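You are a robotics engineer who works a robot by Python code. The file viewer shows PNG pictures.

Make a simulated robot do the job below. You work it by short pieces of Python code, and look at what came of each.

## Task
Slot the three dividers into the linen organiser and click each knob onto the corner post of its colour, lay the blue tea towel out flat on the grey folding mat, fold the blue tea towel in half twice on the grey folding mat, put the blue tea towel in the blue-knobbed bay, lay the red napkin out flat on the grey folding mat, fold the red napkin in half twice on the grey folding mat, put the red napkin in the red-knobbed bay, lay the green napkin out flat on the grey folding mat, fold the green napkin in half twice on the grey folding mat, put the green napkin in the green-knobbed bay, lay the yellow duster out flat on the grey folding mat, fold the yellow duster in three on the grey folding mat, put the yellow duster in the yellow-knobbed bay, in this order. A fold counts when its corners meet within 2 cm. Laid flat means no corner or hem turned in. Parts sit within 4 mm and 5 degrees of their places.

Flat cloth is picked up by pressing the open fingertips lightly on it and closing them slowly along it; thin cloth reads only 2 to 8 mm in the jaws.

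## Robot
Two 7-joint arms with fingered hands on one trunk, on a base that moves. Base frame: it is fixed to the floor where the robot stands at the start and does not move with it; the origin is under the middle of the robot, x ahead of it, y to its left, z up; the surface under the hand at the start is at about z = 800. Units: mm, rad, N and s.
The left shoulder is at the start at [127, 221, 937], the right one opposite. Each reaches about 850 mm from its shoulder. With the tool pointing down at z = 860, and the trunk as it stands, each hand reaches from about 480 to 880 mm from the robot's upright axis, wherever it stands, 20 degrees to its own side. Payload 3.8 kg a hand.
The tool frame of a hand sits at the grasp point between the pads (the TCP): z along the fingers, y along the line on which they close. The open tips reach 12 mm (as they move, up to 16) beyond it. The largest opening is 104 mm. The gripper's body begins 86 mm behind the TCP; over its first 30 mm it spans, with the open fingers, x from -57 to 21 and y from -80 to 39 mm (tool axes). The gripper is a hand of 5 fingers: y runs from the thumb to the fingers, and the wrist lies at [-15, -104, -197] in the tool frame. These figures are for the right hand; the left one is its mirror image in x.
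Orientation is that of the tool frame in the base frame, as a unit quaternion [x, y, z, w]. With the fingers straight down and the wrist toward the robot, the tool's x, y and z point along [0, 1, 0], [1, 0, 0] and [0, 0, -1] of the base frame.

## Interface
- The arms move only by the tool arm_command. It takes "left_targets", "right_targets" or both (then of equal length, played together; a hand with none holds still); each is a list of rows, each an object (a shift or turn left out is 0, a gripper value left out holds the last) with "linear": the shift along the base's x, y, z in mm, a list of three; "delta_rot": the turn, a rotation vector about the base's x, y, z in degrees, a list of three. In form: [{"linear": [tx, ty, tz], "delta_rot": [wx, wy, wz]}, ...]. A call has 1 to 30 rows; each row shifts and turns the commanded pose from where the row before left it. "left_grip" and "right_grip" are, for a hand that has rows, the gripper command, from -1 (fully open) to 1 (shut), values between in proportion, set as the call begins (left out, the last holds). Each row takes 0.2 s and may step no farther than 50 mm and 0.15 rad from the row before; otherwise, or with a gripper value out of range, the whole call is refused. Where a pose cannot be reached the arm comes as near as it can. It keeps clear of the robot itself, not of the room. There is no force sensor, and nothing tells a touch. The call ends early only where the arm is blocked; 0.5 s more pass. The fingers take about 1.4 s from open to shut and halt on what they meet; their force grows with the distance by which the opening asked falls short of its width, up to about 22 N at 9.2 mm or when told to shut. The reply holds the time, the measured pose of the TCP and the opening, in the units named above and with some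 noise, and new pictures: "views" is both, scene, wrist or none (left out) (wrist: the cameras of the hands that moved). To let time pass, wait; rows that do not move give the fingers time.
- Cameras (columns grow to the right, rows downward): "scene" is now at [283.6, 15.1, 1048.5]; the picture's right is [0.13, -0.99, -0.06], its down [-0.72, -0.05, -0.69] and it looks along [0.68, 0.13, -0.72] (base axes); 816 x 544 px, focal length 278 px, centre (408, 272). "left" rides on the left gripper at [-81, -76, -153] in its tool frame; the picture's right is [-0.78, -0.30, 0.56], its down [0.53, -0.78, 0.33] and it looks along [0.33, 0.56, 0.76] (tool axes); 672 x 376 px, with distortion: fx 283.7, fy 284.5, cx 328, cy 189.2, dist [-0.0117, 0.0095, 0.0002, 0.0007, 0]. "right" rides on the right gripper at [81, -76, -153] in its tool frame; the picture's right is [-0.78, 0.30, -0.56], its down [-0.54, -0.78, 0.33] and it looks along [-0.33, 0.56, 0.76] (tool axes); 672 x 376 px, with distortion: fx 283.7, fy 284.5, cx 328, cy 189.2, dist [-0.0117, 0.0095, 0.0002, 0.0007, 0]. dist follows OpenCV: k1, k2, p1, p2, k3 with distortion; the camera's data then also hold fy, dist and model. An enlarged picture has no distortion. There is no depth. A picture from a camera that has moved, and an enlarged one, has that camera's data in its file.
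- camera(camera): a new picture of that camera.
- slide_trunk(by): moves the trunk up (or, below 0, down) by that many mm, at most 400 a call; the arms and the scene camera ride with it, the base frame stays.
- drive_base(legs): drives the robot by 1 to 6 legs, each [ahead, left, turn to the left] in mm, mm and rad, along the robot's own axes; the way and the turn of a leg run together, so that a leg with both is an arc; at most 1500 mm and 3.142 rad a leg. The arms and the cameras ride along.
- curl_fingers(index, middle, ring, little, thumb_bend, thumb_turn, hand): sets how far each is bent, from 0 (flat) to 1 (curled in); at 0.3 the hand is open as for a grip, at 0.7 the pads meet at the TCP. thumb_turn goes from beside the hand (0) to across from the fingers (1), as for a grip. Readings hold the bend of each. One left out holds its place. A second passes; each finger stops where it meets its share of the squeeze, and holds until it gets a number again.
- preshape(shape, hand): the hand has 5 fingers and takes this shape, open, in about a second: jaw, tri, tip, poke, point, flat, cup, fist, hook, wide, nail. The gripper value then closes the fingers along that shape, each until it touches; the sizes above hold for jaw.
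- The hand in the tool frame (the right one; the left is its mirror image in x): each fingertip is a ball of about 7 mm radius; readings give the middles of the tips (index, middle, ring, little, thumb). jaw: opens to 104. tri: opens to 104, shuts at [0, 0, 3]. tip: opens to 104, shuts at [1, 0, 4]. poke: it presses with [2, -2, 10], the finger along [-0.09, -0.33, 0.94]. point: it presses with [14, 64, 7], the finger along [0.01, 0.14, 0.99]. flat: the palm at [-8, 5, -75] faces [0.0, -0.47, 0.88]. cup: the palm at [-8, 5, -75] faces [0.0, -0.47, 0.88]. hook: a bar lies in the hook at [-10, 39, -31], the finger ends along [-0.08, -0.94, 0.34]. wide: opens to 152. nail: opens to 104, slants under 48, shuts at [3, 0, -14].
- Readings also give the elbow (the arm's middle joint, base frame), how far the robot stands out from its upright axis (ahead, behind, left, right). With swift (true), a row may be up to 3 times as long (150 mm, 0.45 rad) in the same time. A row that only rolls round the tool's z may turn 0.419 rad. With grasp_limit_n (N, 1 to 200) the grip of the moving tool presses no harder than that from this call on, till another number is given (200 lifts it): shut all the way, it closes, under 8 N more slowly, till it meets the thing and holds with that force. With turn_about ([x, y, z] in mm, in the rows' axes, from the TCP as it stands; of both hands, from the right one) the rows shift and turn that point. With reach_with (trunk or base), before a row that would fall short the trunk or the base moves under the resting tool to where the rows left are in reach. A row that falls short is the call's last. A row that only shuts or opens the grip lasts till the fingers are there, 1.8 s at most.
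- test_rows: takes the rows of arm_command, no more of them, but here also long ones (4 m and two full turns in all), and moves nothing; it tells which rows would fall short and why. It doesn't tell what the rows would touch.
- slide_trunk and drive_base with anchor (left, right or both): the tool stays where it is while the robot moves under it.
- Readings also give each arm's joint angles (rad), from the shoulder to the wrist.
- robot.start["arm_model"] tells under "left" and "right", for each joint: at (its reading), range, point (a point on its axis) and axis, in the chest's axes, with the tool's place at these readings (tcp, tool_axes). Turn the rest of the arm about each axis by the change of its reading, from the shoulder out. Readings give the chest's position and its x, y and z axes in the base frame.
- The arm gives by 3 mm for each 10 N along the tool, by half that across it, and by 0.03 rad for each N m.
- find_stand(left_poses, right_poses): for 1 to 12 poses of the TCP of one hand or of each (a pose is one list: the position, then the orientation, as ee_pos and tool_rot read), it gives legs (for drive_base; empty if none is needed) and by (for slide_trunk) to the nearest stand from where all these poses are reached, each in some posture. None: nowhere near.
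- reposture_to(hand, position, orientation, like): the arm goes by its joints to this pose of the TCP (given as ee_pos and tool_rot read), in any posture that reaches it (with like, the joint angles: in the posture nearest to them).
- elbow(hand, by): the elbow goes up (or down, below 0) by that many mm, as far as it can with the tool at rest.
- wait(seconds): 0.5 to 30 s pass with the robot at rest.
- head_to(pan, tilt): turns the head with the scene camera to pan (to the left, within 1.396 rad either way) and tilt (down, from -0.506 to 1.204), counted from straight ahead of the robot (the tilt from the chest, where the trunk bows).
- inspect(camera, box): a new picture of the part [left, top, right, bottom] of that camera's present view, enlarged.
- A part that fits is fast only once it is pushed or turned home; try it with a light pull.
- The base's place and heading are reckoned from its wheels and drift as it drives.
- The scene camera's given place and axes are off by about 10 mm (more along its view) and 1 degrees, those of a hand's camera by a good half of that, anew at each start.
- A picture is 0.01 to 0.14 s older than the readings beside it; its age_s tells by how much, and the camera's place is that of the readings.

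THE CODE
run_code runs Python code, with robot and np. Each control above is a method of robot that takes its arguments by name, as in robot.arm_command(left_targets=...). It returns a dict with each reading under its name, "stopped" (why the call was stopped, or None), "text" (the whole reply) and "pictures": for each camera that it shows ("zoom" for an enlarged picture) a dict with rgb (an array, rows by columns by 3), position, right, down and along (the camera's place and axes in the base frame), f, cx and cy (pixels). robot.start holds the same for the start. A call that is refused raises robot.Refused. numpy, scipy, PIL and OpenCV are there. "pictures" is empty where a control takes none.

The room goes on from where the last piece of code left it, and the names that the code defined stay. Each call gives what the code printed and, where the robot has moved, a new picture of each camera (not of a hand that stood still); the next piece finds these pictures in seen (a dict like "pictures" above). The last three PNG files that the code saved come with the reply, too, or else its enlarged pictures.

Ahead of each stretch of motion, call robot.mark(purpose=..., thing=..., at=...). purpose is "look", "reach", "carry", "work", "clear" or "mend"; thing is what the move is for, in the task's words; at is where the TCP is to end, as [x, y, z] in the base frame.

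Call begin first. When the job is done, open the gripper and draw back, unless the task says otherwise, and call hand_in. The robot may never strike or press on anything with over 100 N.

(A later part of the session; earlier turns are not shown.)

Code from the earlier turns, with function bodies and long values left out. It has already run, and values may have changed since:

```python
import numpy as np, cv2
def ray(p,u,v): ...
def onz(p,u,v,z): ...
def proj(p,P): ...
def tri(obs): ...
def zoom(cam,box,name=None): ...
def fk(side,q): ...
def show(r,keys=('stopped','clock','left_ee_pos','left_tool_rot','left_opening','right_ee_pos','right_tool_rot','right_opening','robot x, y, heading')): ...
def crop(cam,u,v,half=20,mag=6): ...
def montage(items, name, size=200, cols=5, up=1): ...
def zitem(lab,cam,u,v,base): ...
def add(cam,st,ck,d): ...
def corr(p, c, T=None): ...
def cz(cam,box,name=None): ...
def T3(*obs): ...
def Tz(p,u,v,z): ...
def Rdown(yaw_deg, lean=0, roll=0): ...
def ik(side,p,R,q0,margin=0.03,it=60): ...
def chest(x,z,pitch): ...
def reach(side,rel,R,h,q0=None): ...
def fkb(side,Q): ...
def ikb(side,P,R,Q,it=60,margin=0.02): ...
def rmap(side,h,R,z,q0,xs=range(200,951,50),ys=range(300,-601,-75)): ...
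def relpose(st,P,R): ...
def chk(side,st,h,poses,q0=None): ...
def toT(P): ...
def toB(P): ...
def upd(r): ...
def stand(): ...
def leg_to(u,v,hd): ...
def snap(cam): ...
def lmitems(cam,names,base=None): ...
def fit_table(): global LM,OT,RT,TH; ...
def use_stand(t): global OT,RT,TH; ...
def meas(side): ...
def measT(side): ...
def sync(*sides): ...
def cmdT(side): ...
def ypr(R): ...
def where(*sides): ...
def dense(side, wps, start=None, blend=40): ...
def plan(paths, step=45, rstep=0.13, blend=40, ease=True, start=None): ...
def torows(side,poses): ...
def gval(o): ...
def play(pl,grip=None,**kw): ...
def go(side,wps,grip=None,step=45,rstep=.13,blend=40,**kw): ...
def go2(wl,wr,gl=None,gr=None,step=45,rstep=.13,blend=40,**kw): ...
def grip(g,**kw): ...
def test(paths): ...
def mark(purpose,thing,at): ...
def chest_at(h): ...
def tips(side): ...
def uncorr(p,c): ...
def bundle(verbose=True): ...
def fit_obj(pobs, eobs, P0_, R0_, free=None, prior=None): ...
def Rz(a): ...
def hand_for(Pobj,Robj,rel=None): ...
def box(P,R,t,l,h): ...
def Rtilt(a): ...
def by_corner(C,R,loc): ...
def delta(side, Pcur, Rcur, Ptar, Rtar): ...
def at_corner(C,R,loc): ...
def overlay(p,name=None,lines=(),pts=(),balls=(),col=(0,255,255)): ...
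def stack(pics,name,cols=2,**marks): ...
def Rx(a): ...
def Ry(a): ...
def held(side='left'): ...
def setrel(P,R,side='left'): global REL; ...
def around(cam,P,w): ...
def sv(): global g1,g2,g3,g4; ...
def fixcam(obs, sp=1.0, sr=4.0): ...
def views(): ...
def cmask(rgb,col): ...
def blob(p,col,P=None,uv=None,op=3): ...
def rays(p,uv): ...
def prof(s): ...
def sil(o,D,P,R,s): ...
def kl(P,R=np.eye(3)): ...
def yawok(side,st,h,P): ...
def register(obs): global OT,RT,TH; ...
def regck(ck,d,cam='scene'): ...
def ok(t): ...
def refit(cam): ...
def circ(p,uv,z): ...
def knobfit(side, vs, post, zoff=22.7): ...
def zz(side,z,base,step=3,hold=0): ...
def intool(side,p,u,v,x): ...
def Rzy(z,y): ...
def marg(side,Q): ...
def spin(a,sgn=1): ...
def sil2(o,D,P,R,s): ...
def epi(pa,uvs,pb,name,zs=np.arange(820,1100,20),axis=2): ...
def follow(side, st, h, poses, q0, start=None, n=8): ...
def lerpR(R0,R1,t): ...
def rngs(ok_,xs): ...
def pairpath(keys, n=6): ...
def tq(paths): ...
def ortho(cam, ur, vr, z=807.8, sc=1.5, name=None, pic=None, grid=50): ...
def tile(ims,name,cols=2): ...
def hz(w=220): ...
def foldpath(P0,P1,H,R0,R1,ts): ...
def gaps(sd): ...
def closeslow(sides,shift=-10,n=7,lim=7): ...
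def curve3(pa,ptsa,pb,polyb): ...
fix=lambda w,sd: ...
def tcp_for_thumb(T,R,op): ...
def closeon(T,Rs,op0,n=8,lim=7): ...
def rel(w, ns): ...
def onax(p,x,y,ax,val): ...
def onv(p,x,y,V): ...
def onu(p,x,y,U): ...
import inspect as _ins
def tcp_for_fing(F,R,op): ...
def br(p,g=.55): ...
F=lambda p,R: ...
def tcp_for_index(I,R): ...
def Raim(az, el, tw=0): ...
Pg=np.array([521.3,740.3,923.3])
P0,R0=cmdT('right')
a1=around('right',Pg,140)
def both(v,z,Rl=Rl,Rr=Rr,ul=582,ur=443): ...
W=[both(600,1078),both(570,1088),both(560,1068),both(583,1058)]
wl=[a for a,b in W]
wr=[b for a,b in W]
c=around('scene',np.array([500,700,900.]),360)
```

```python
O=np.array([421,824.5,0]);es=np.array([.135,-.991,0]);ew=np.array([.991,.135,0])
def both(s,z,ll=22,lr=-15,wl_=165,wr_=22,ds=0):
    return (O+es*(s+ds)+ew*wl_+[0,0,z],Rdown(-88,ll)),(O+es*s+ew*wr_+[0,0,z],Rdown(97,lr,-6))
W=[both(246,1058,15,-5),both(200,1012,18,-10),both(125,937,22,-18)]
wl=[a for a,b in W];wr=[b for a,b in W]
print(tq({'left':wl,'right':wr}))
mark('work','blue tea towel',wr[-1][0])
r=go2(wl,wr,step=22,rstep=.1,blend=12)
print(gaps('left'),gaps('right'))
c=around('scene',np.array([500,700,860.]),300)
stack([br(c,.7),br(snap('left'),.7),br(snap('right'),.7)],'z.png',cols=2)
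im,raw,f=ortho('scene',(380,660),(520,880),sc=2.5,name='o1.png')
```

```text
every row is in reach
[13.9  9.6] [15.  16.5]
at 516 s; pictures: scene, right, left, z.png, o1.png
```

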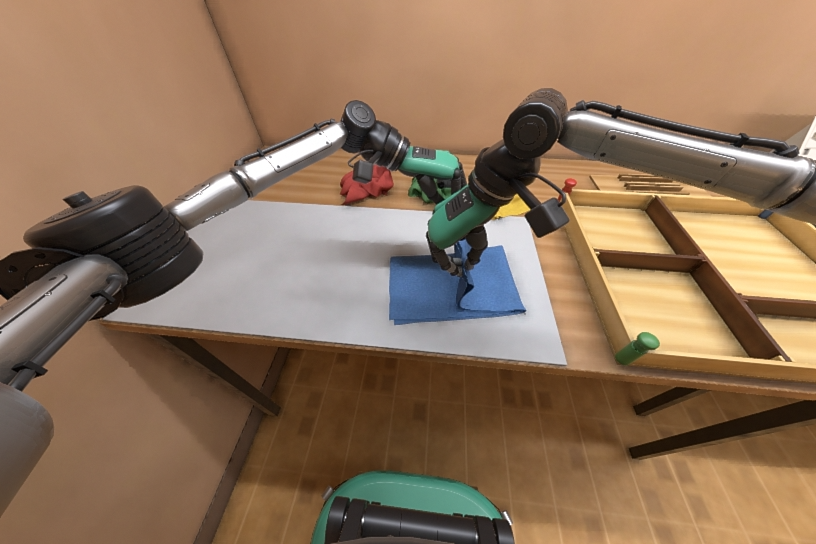

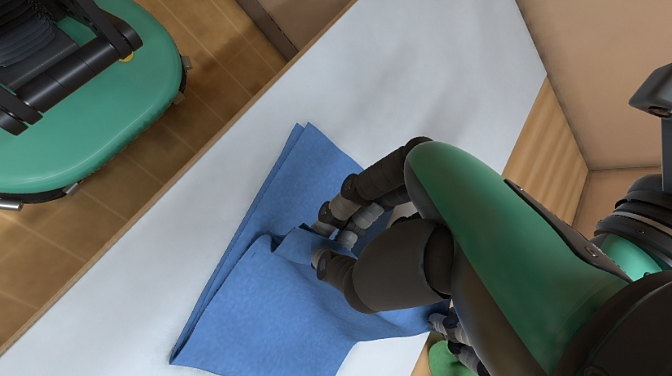

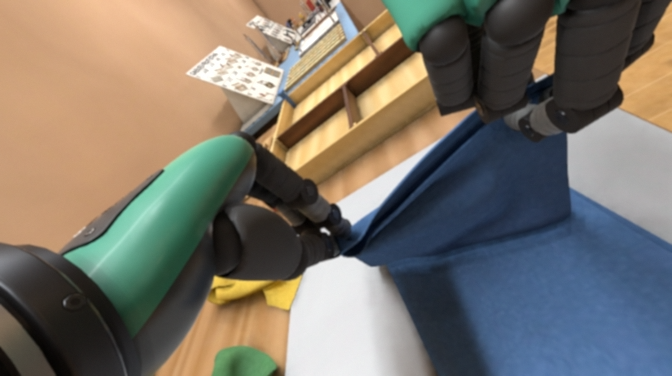

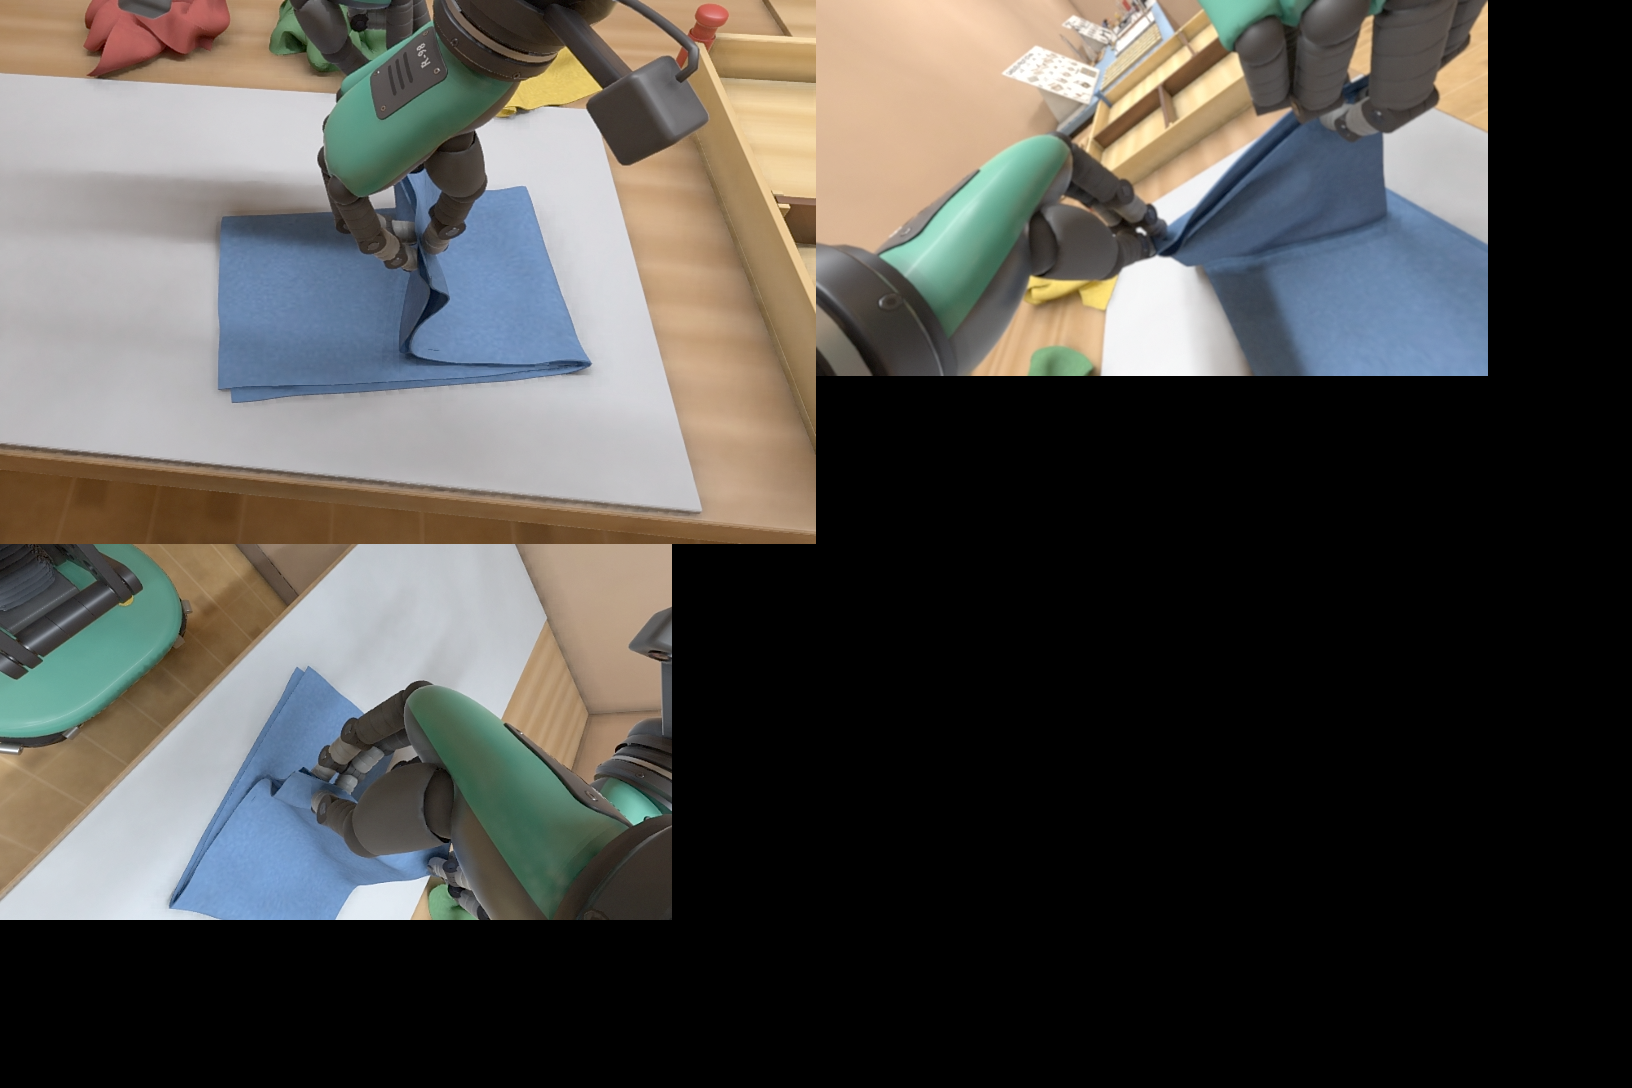

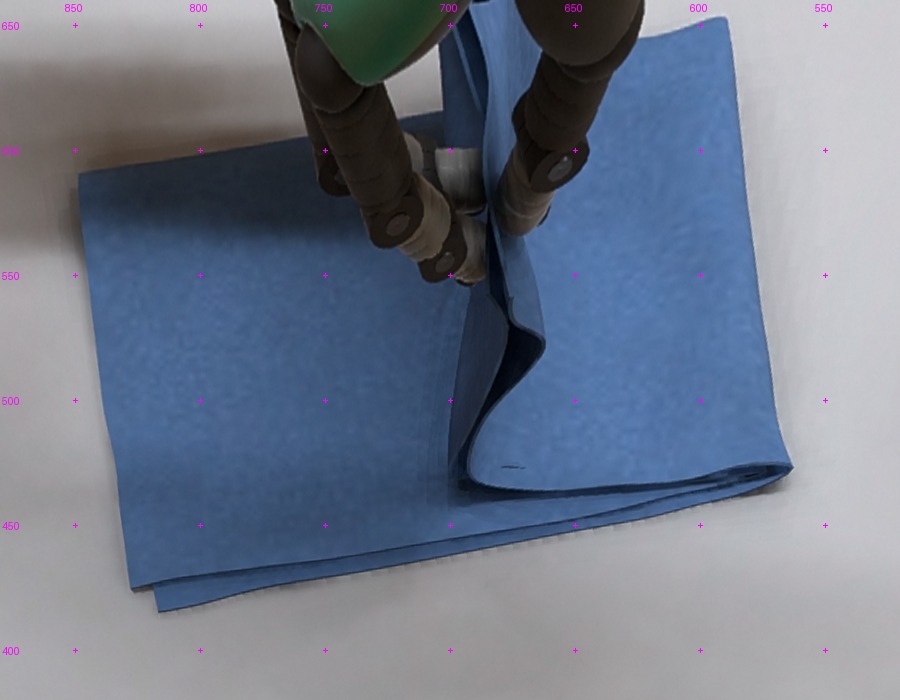

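```python
es=np.array([.19,-.982,0]);ew=np.array([.982,.19,0]);ON=np.array([420,822.5,0]);OF=np.array([587,846.,0])
def both(s,z,ll,lr): return (OF+es*s-2*ew+[0,0,z],Rdown(-85,ll)),(ON+es*s+ew*22+[0,0,z],Rdown(100,lr,-4))
W=[both(78,890,25,-24),both(42,852,28,-28),both(18,831,28,-28)]
wl=[a for a,b in W];wr=[b for a,b in W]
print(tq({'left':wl,'right':wr}))
mark('work','blue tea towel',wr[-1][0])
r=go2(wl,wr,step=20,rstep=.1,blend=12)
print(gaps('left'),gaps('right'))
stack([br(p,.7) for p in hz(260)],'z.png',cols=2)
im,raw,f=ortho('scene',(380,660),(520,900),z=812,sc=2.5,name='o1.png')
```

```text
every row is in reach
[13.9  9.6] [15.7 15.3]
at 518 s; pictures: scene, right, left, z.png, o1.png
```

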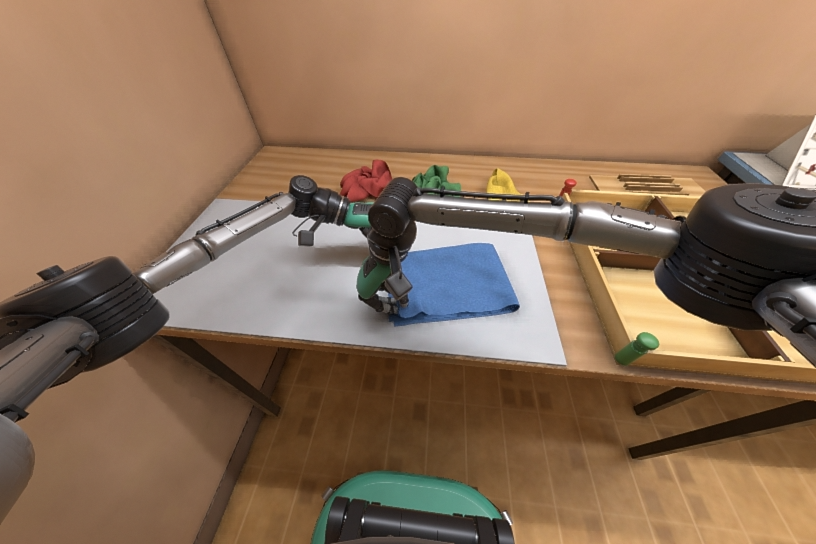

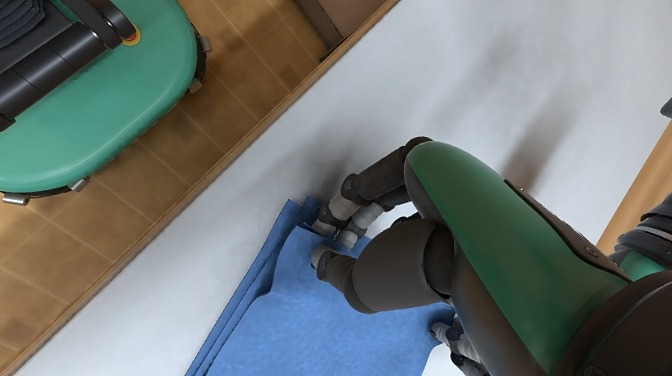

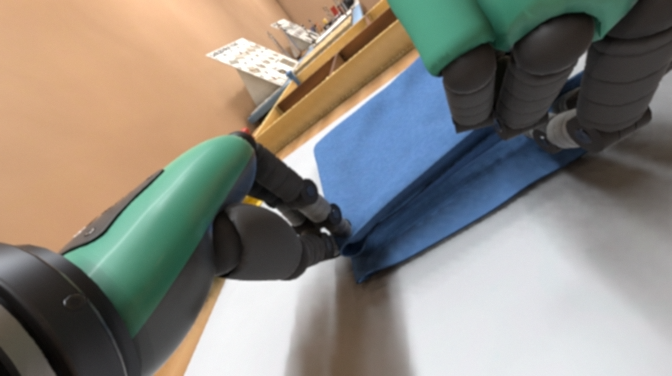

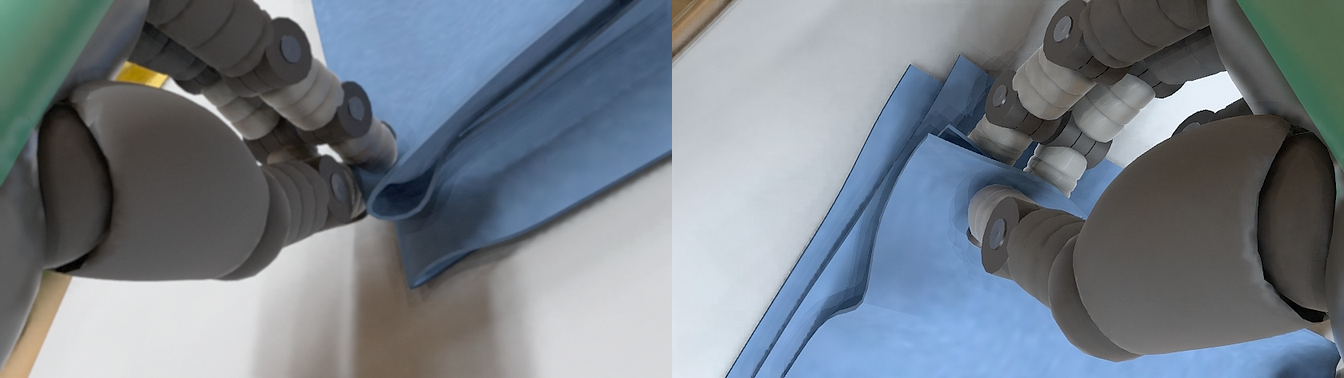

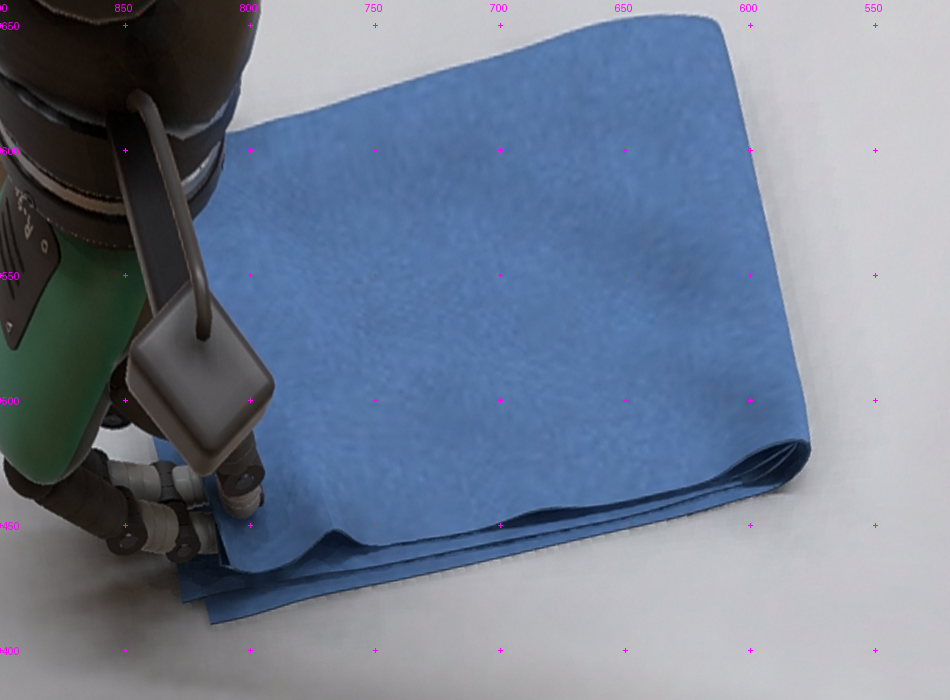

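```python
(Pl,Rl),(Pr,Rr)=cmdT('left'),cmdT('right')
mark('clear','blue tea towel',Pr-es*30+[0,0,60])
pl={'left':[(Pl-es*a+[0,0,h],Rl) for a,h in [(1,2),(3,5),(6,8),(10,10),(20,16),(30,34),(35,60)]],
    'right':[(Pr-es*a+[0,0,h],Rr) for a,h in [(1,2),(3,5),(6,8),(10,10),(20,16),(30,34),(35,60)]]}
r=play(pl,{'left':44,'right':44},grasp_limit_n=200)
stack([br(p,.7) for p in hz(300)],'z.png',cols=2)
im,raw,f=ortho('scene',(380,660),(520,900),z=812,sc=2.5,name='o1.png')
```

```text
at 520 s; pictures: scene, right, left, z.png, o1.png
```

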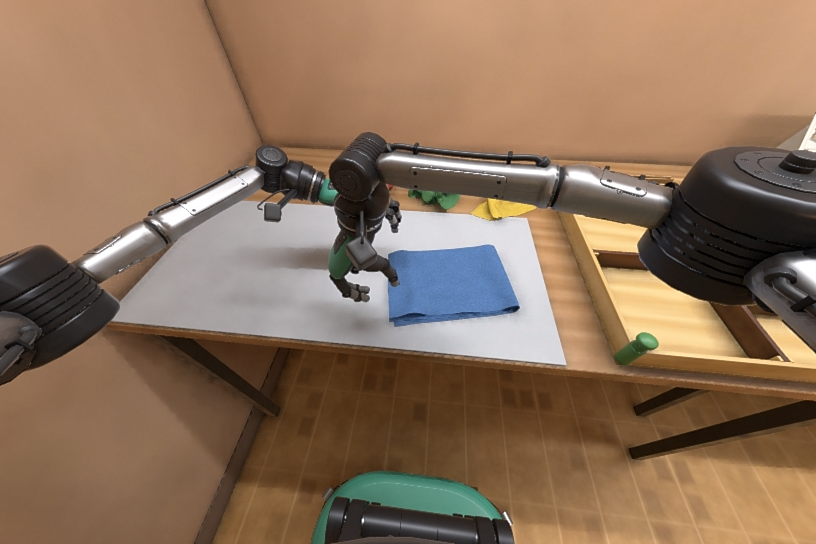

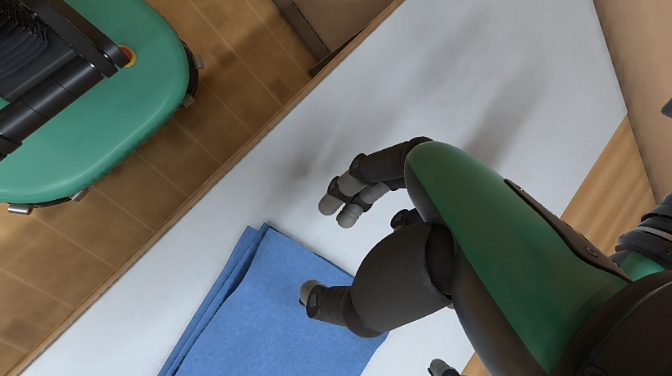

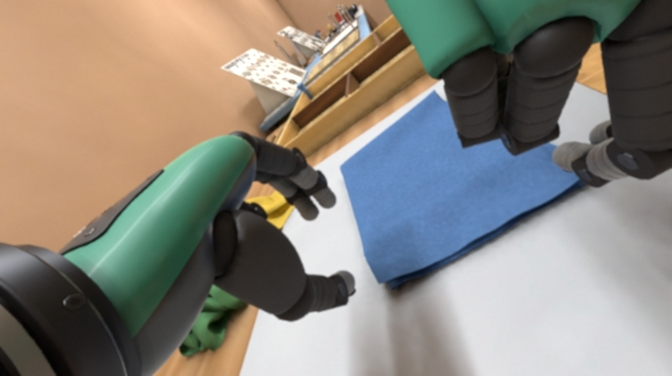

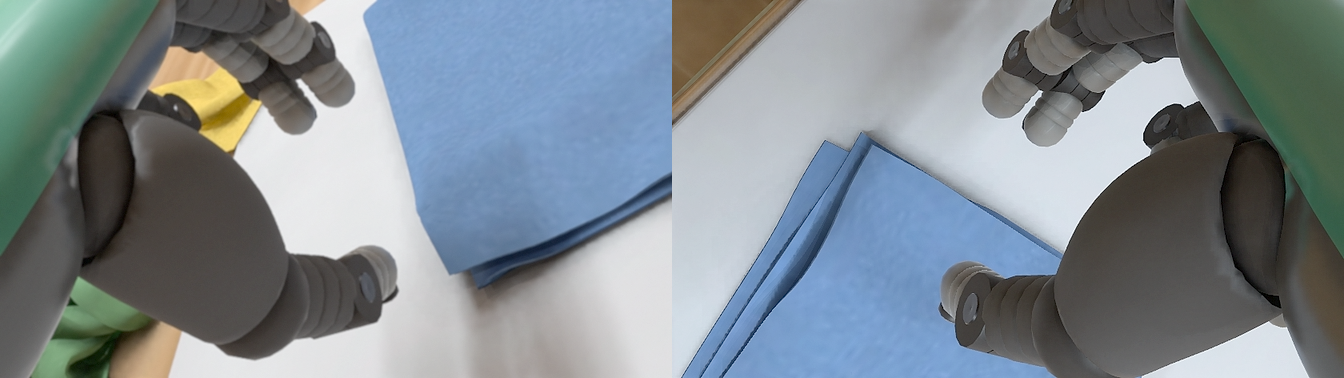

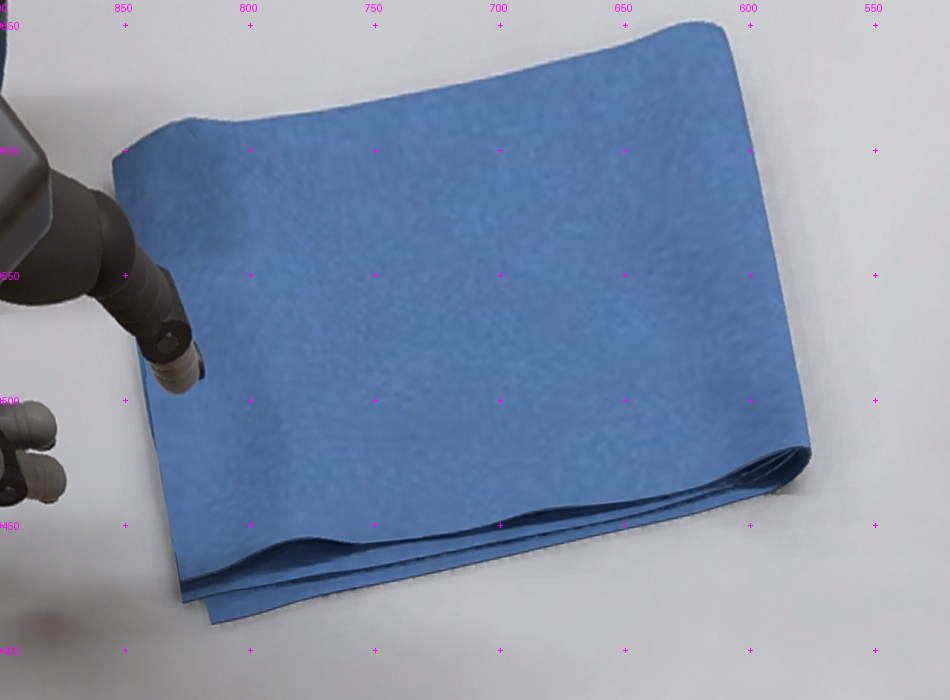

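```python
c=around('scene',np.array([422,820,812.]),40);a=around('right',np.array([422,820,812.]),70);b=around('left',np.array([588,848,815.]),70);b2=around('left',np.array([425,825,812.]),60)
stack([br(c,.7),br(a,.7),br(b,.7),br(b2,.7)],'z.png',cols=2)
```

```text
at 520 s; pictures: z.png
```

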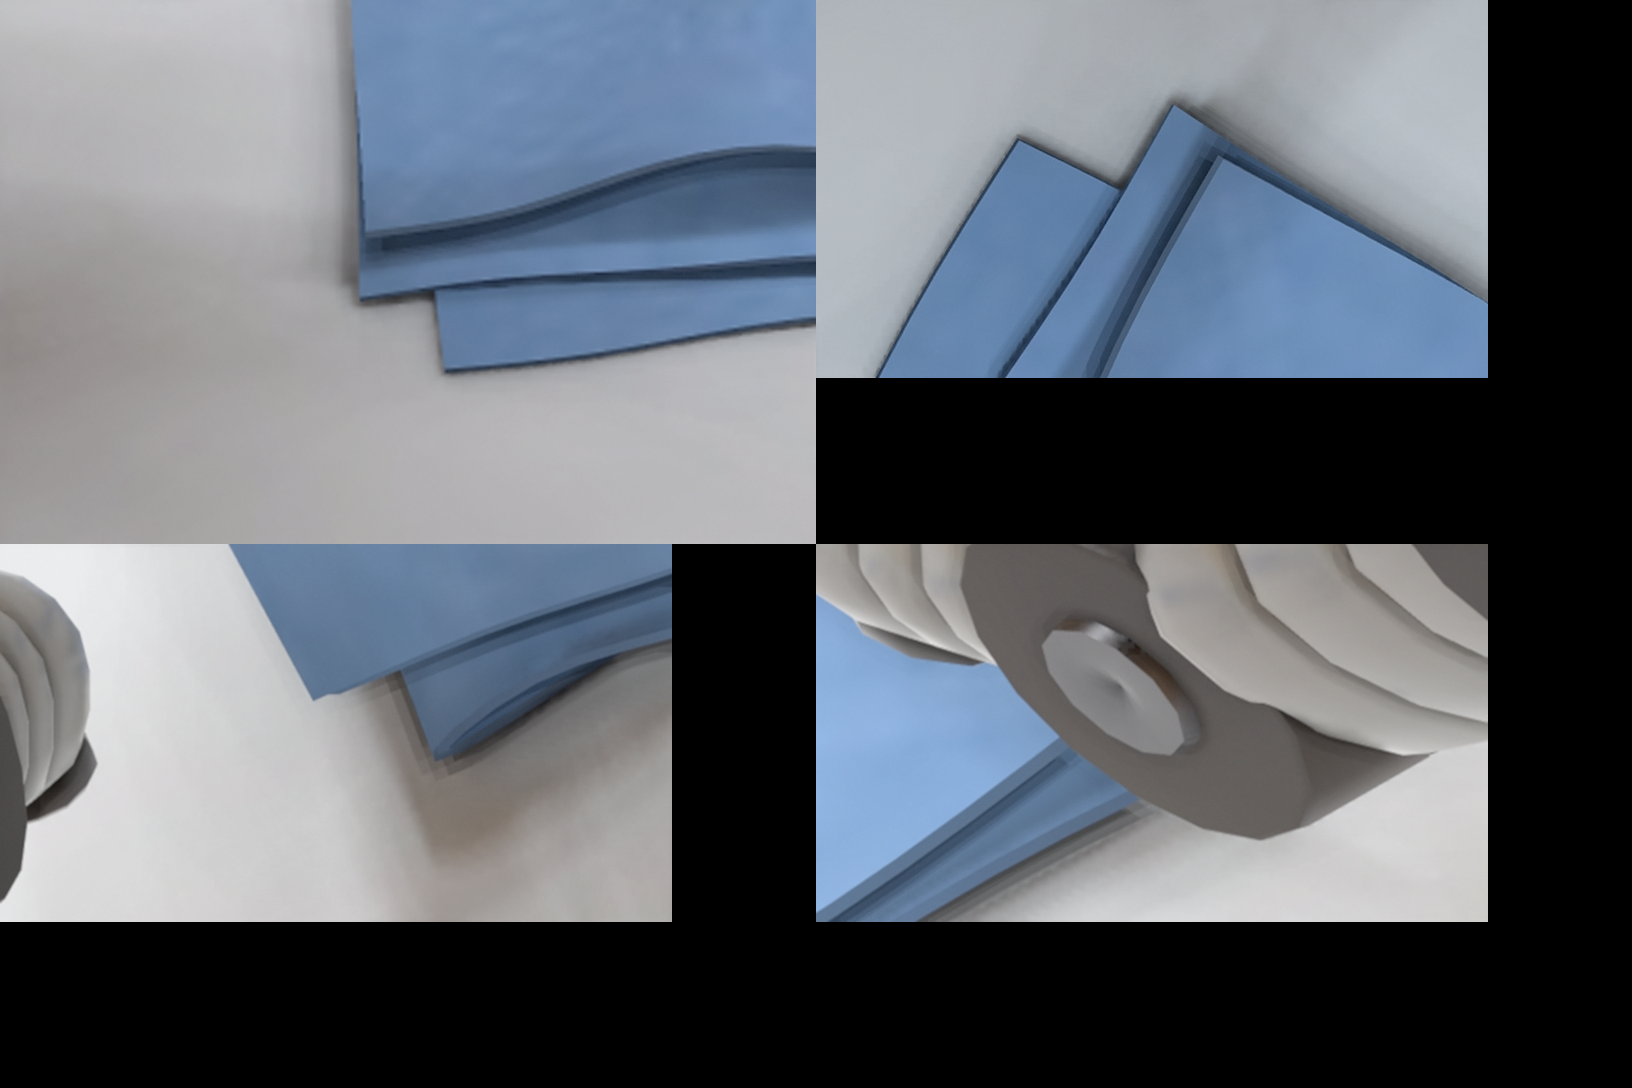

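```python
for pic,pts in [(c,[(444,370),(360,297),(384,250),(367,232)]),(a,[(203,140),(358,106),(392,165),(407,160)])]:
    Q=np.array([Tz(pic,*p,z) for p,z in zip(pts,(808,810.5,813,816))]);print(Q.round(1).tolist());print(np.round(np.linalg.norm(Q[:,None]-Q[None],axis=2),1)[0],np.round(np.linalg.norm((Q[:,None]-Q[None])[...,:2],axis=2),1)[0])
print([T3((c,*p),(a,*q))[0].round(1) for p,q in [((444,370),(203,140)),((360,297),(358,106)),((367,232),(407,160))]])
print(Tz(b,314,155,822),Tz(b,437,215,809))
```

```text
[[412.8, 816.4, 808.0], [420.1, 827.3, 810.5], [425.3, 825.1, 813.0], [425.7, 827.0, 816.0]]
[ 0.  13.4 16.  18.6] [ 0.  13.2 15.2 16.8]
[[410.8, 815.5, 808.0], [418.4, 826.7, 810.5], [423.8, 824.9, 813.0], [423.5, 826.1, 816.0]]
[ 0.  13.8 16.8 18.4] [ 0.  13.6 16.  16.5]
[array([409.2, 815.7, 814.4]), array([416.8, 826.7, 816.2]), array([421. , 826.1, 823.8])]
[586.05 848.95 822.  ] [581.94 848.82 809.  ]
at 520 s; pictures: none, as the robot has not moved
```

```python
mark('reach','blue tea towel',[490,790,822])
r=upd(robot.drive_base(legs=[leg_to(-95,703,0)]));sync()
ck=montage(lmitems('scene',['mnr','mfr','mnl','mfl']),'m_s.png',size=200,cols=4)
print(stand(),cmdT('left')[0],cmdT('right')[0]);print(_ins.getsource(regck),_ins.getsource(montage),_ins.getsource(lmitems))
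```

```text
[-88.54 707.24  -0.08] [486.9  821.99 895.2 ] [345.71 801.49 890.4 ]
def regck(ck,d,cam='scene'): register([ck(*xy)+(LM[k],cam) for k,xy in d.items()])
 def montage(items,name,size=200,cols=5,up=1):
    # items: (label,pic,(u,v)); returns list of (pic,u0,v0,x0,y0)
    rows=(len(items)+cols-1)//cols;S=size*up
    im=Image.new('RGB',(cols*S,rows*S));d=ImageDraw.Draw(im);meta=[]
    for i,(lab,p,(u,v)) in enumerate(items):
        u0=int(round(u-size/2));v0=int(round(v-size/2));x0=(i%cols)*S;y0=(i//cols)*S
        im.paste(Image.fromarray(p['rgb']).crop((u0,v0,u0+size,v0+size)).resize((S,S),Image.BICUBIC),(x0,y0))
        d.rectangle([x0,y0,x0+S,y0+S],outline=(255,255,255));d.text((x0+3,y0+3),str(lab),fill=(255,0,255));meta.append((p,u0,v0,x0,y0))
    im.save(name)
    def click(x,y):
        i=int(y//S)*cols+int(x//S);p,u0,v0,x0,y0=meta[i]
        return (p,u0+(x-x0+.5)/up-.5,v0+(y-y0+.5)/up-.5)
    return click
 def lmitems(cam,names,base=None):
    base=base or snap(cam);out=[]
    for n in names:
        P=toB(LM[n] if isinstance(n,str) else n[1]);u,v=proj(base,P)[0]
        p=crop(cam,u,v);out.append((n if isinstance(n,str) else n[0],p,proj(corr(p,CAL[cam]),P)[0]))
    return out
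at 521 s; pictures: scene, right, left, m_s.png
```

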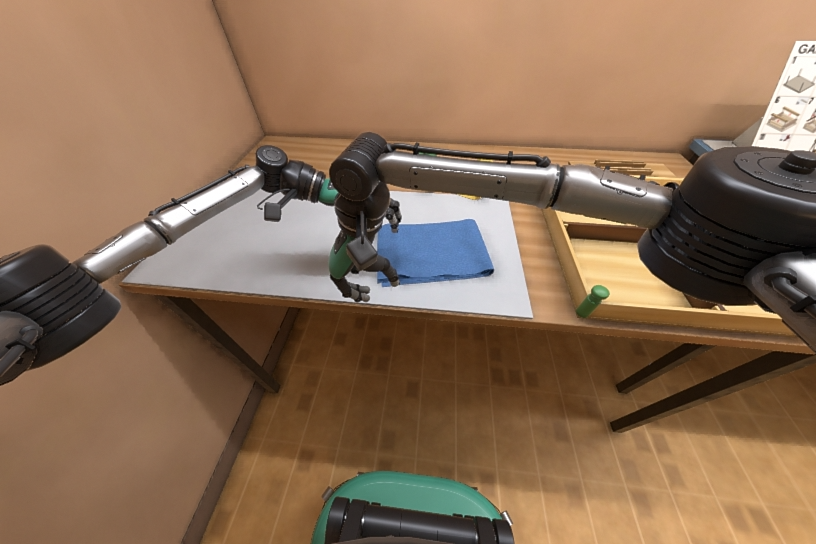

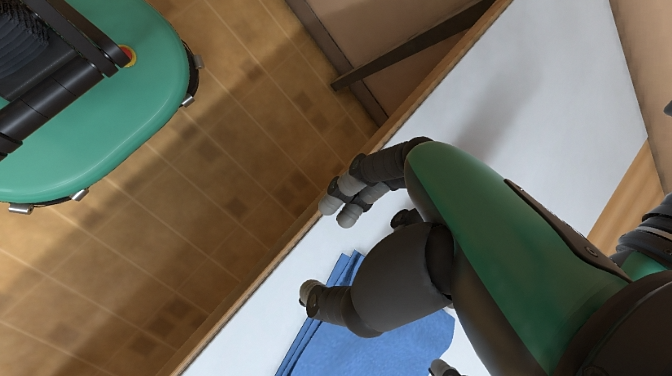

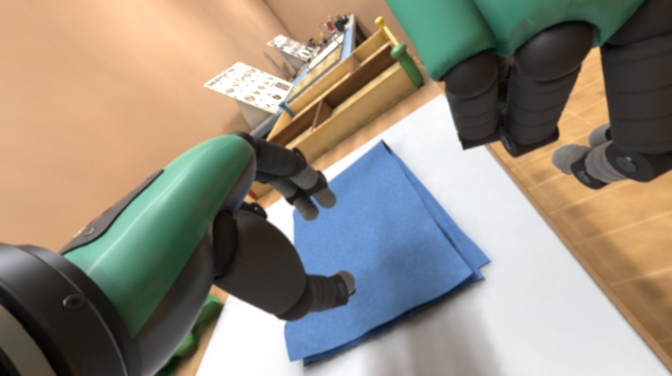

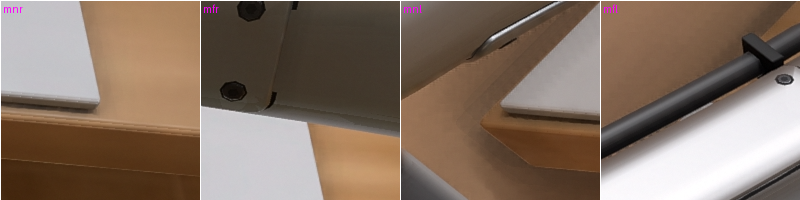

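```python
regck(ck,dict(mnr=(99.5,101.5),mnl=(500.5,107)));sync()
O=np.array([419,821.5,0]);es=np.array([.203,-.979,0]);ew=np.array([.979,.203,0])
def press(O,ang,z):
    es=np.array([np.sin(np.radians(ang)),-np.cos(np.radians(ang)),0]);ew=np.array([-es[1],es[0],0])
    return (O+es*42+ew*62+[0,0,z],Rdown(-15+ang,-1.5)),(O+es*192+ew*62+[0,0,z],Rdown(15+ang,-1.5))
A=press(O,11.7,860);B=press(O,11.7,821);C=press(np.array([347,825,0.]),0,821)
Pl,Rl=cmdT('left');Pr,Rr=cmdT('right')
wl=[(np.array([495,830,900.]),Rdown(-70,15)),A[0],B[0]];wr=[(np.array([400,680,900.]),Rdown(70,-12)),A[1],B[1]]
print(tq({'left':wl+[C[0]],'right':wr+[C[1]]}))
```

```text
shift [-0.05 -0.25  1.79] res [ 1.  -0.2 -1.  -1. ] stand [-87.83 708.73  -0.19]
every row is in reach
at 521 s; pictures: scene
```

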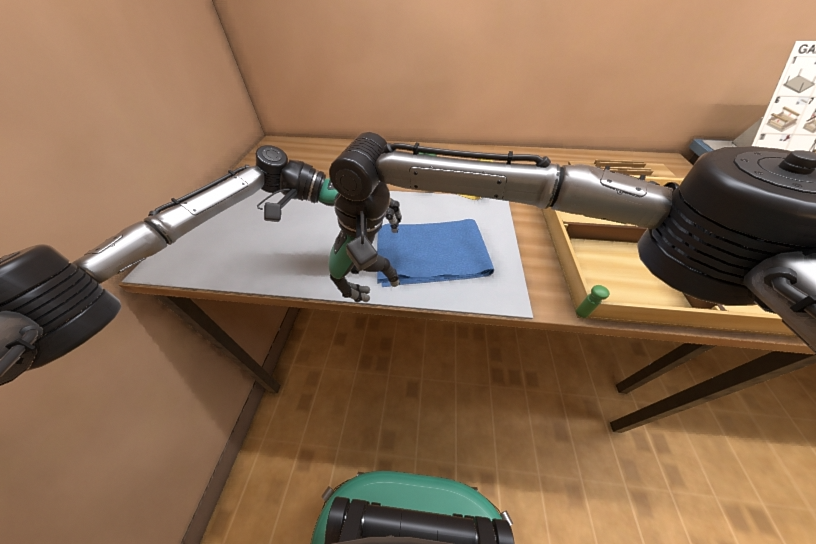

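```python
def press(O,ang,z):
    es=np.array([np.sin(np.radians(ang)),-np.cos(np.radians(ang)),0]);ew=np.array([-es[1],es[0],0])
    return (O+es*42+ew*60+[0,0,z],Rdown(-28+ang,-1.5)),(O+es*188+ew*60+[0,0,z],Rdown(28+ang,-1.5))
A=press(O,11.7,855);B=press(O,11.7,821.5);C=press(np.array([347,825,0.]),0,821.5)
wl=[(np.array([495,830,900.]),Rdown(-70,15)),A[0],B[0]];wr=[(np.array([400,680,900.]),Rdown(75,-12)),A[1],B[1]]
print(tq({'left':wl+[C[0]],'right':wr+[C[1]]}))
mark('reach','blue tea towel',B[0][0])
r=go2(wl,wr,gl=50,gr=50,step=35,blend=20)
print(np.round(toT(tips('left')),1)[[0,1,4]],np.round(toT(tips('right')),1)[[0,1,4]],measT('left')[0],measT('right')[0])
stack([br(p,.7) for p in hz(300)],'z.png',cols=2)
```

```text
every row is in reach
[[518.7 774.9 817.3]
 [523.  791.9 816.8]
 [458.8 800.5 819.1]] [[537.1 678.3 816.9]
 [548.6 664.8 817.3]
 [493.9 630.4 819.9]] [490.53 791.91 821.5 ] [518.28 651.08 821.5 ]
at 525 s; pictures: scene, right, left, z.png
```

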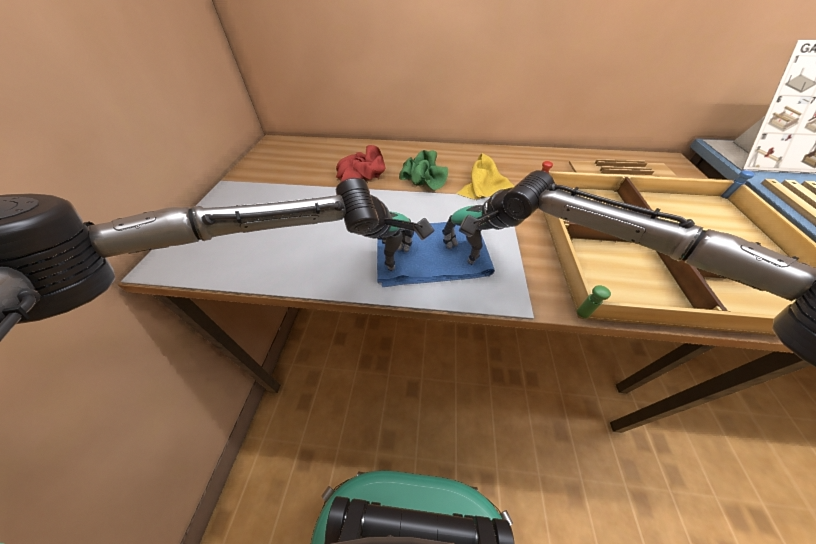

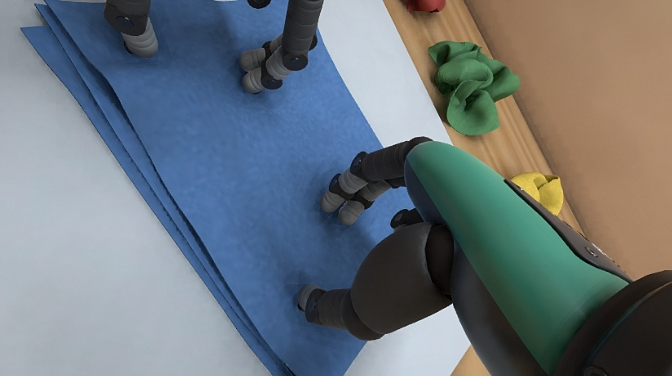

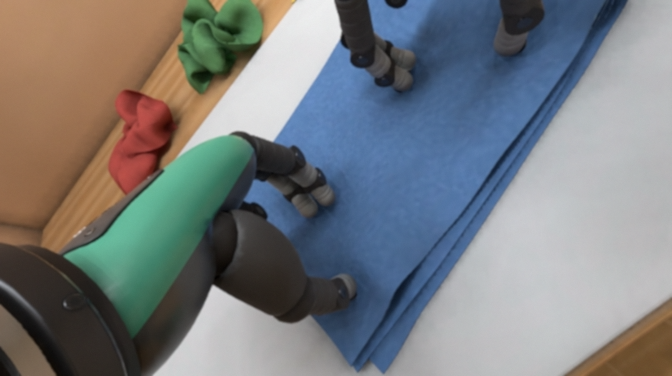

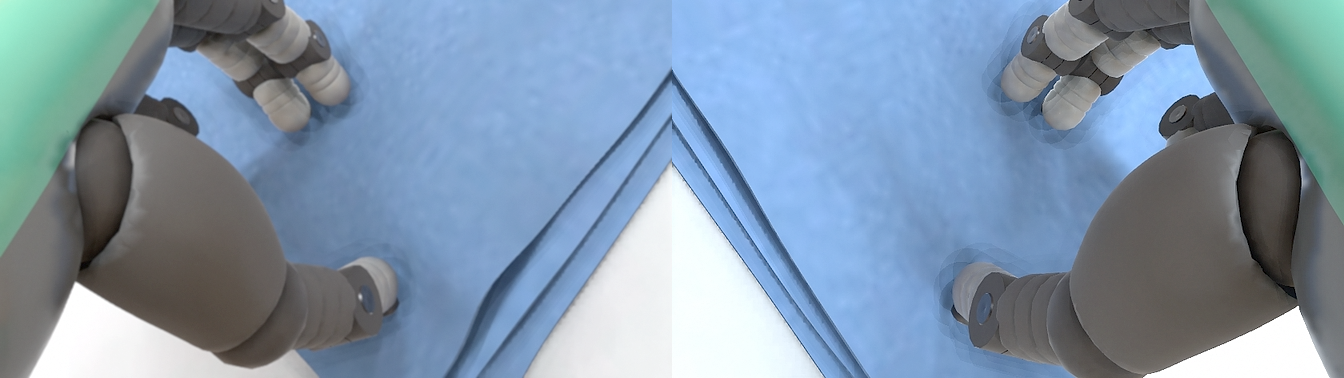

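```python
W=[press(O+(np.array([347,825,0.])-O)*t,11.7*(1-t),820.5) for t in (0.02,.33,.66,1)]
wl=[a for a,b in W];wr=[b for a,b in W]
mark('carry','blue tea towel',wl[-1][0])
r=go2(wl,wr,step=16,blend=4)
print(measT('left')[0],measT('right')[0])
im,raw,f=ortho('scene',(300,560),(540,880),z=810,sc=2.5,name='o1.png')
```

```text
[412.33 781.99 820.3 ] [409.69 639.33 821.6 ]
at 527 s; pictures: scene, right, left, o1.png
```

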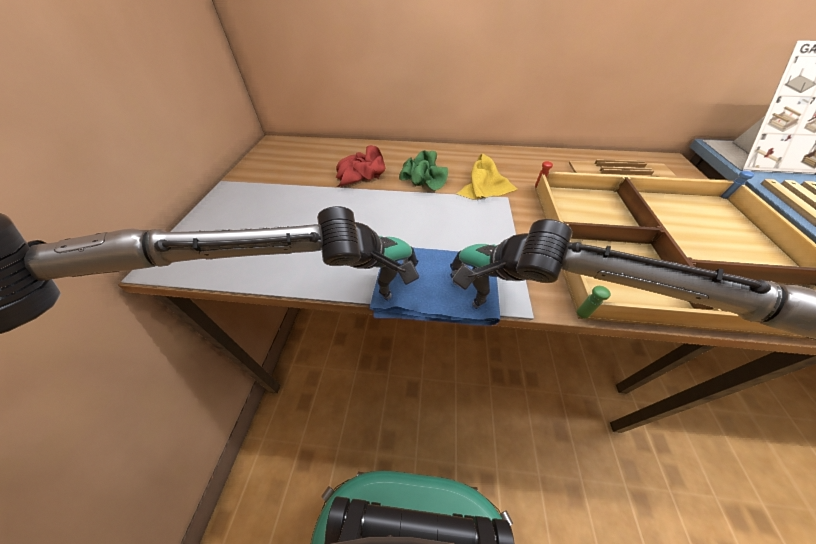

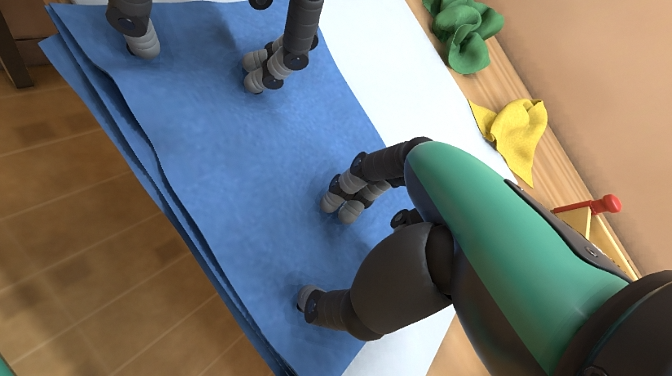

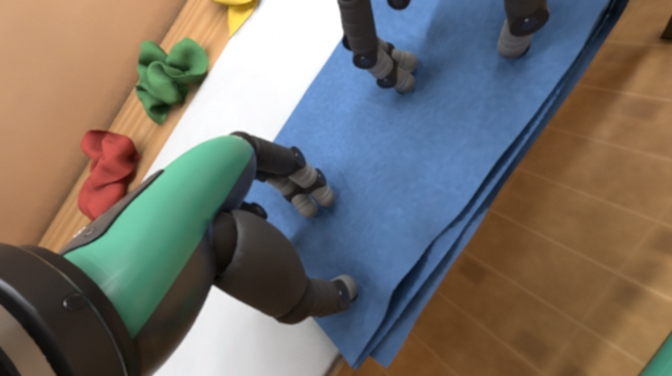

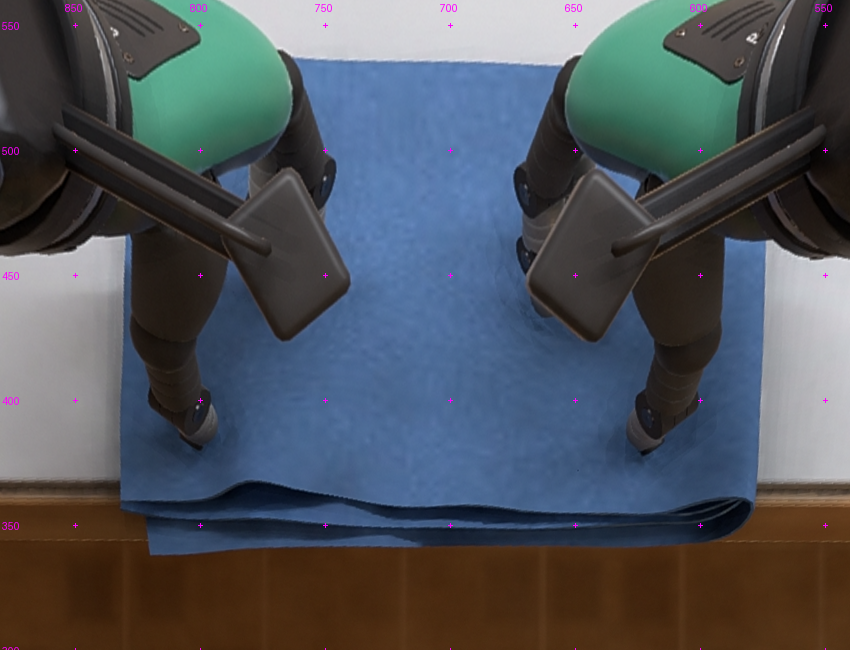

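```python
W=press(np.array([338,825,0.]),0,820.5)
RL=lambda l:Rdown(-15,l);RR=lambda l:Rdown(15,l)
vl,vr=801,626
def th(u,z,l,op): return (tcp_for_thumb([u,vl,z],RL(l),op),RL(l)),(tcp_for_thumb([u,vr,z],RR(l),op),RR(l))
up=press(np.array([338,825,0.]),0,842)
Wp=[up,th(305,815,22,70),th(312,782,35,70),th(348,781,35,70)]
wl=[a for a,b in Wp];wr=[b for a,b in Wp]
print(tq({'left':[W[0]]+wl,'right':[W[1]]+wr}))
r=go2([W[0]],[W[1]],step=8)
mark('reach','blue tea towel',wl[-1][0])
r=go2(wl[:1],wr[:1],step=20)
r=go2(wl[1:3],wr[1:3],gl=70,gr=70,step=30,blend=15)
print(np.round(toT(tips('left')),1)[[0,1,4]],np.round(toT(tips('right')),1)[[0,1,4]])
stack([br(p,.7) for p in hz(300)],'z.png',cols=2)
im,raw,f=ortho('scene',(280,540),(540,880),z=810,sc=2.5,name='o1.png')
```

```text
every row is in reach
[[379.3 773.5 827.2]
 [383.5 791.8 826.9]
 [314.8 801.9 779.2]] [[377.5 653.9 827.9]
 [382.4 636.8 828.3]
 [312.9 626.8 780. ]]
at 532 s; pictures: scene, right, left, z.png, o1.png
```

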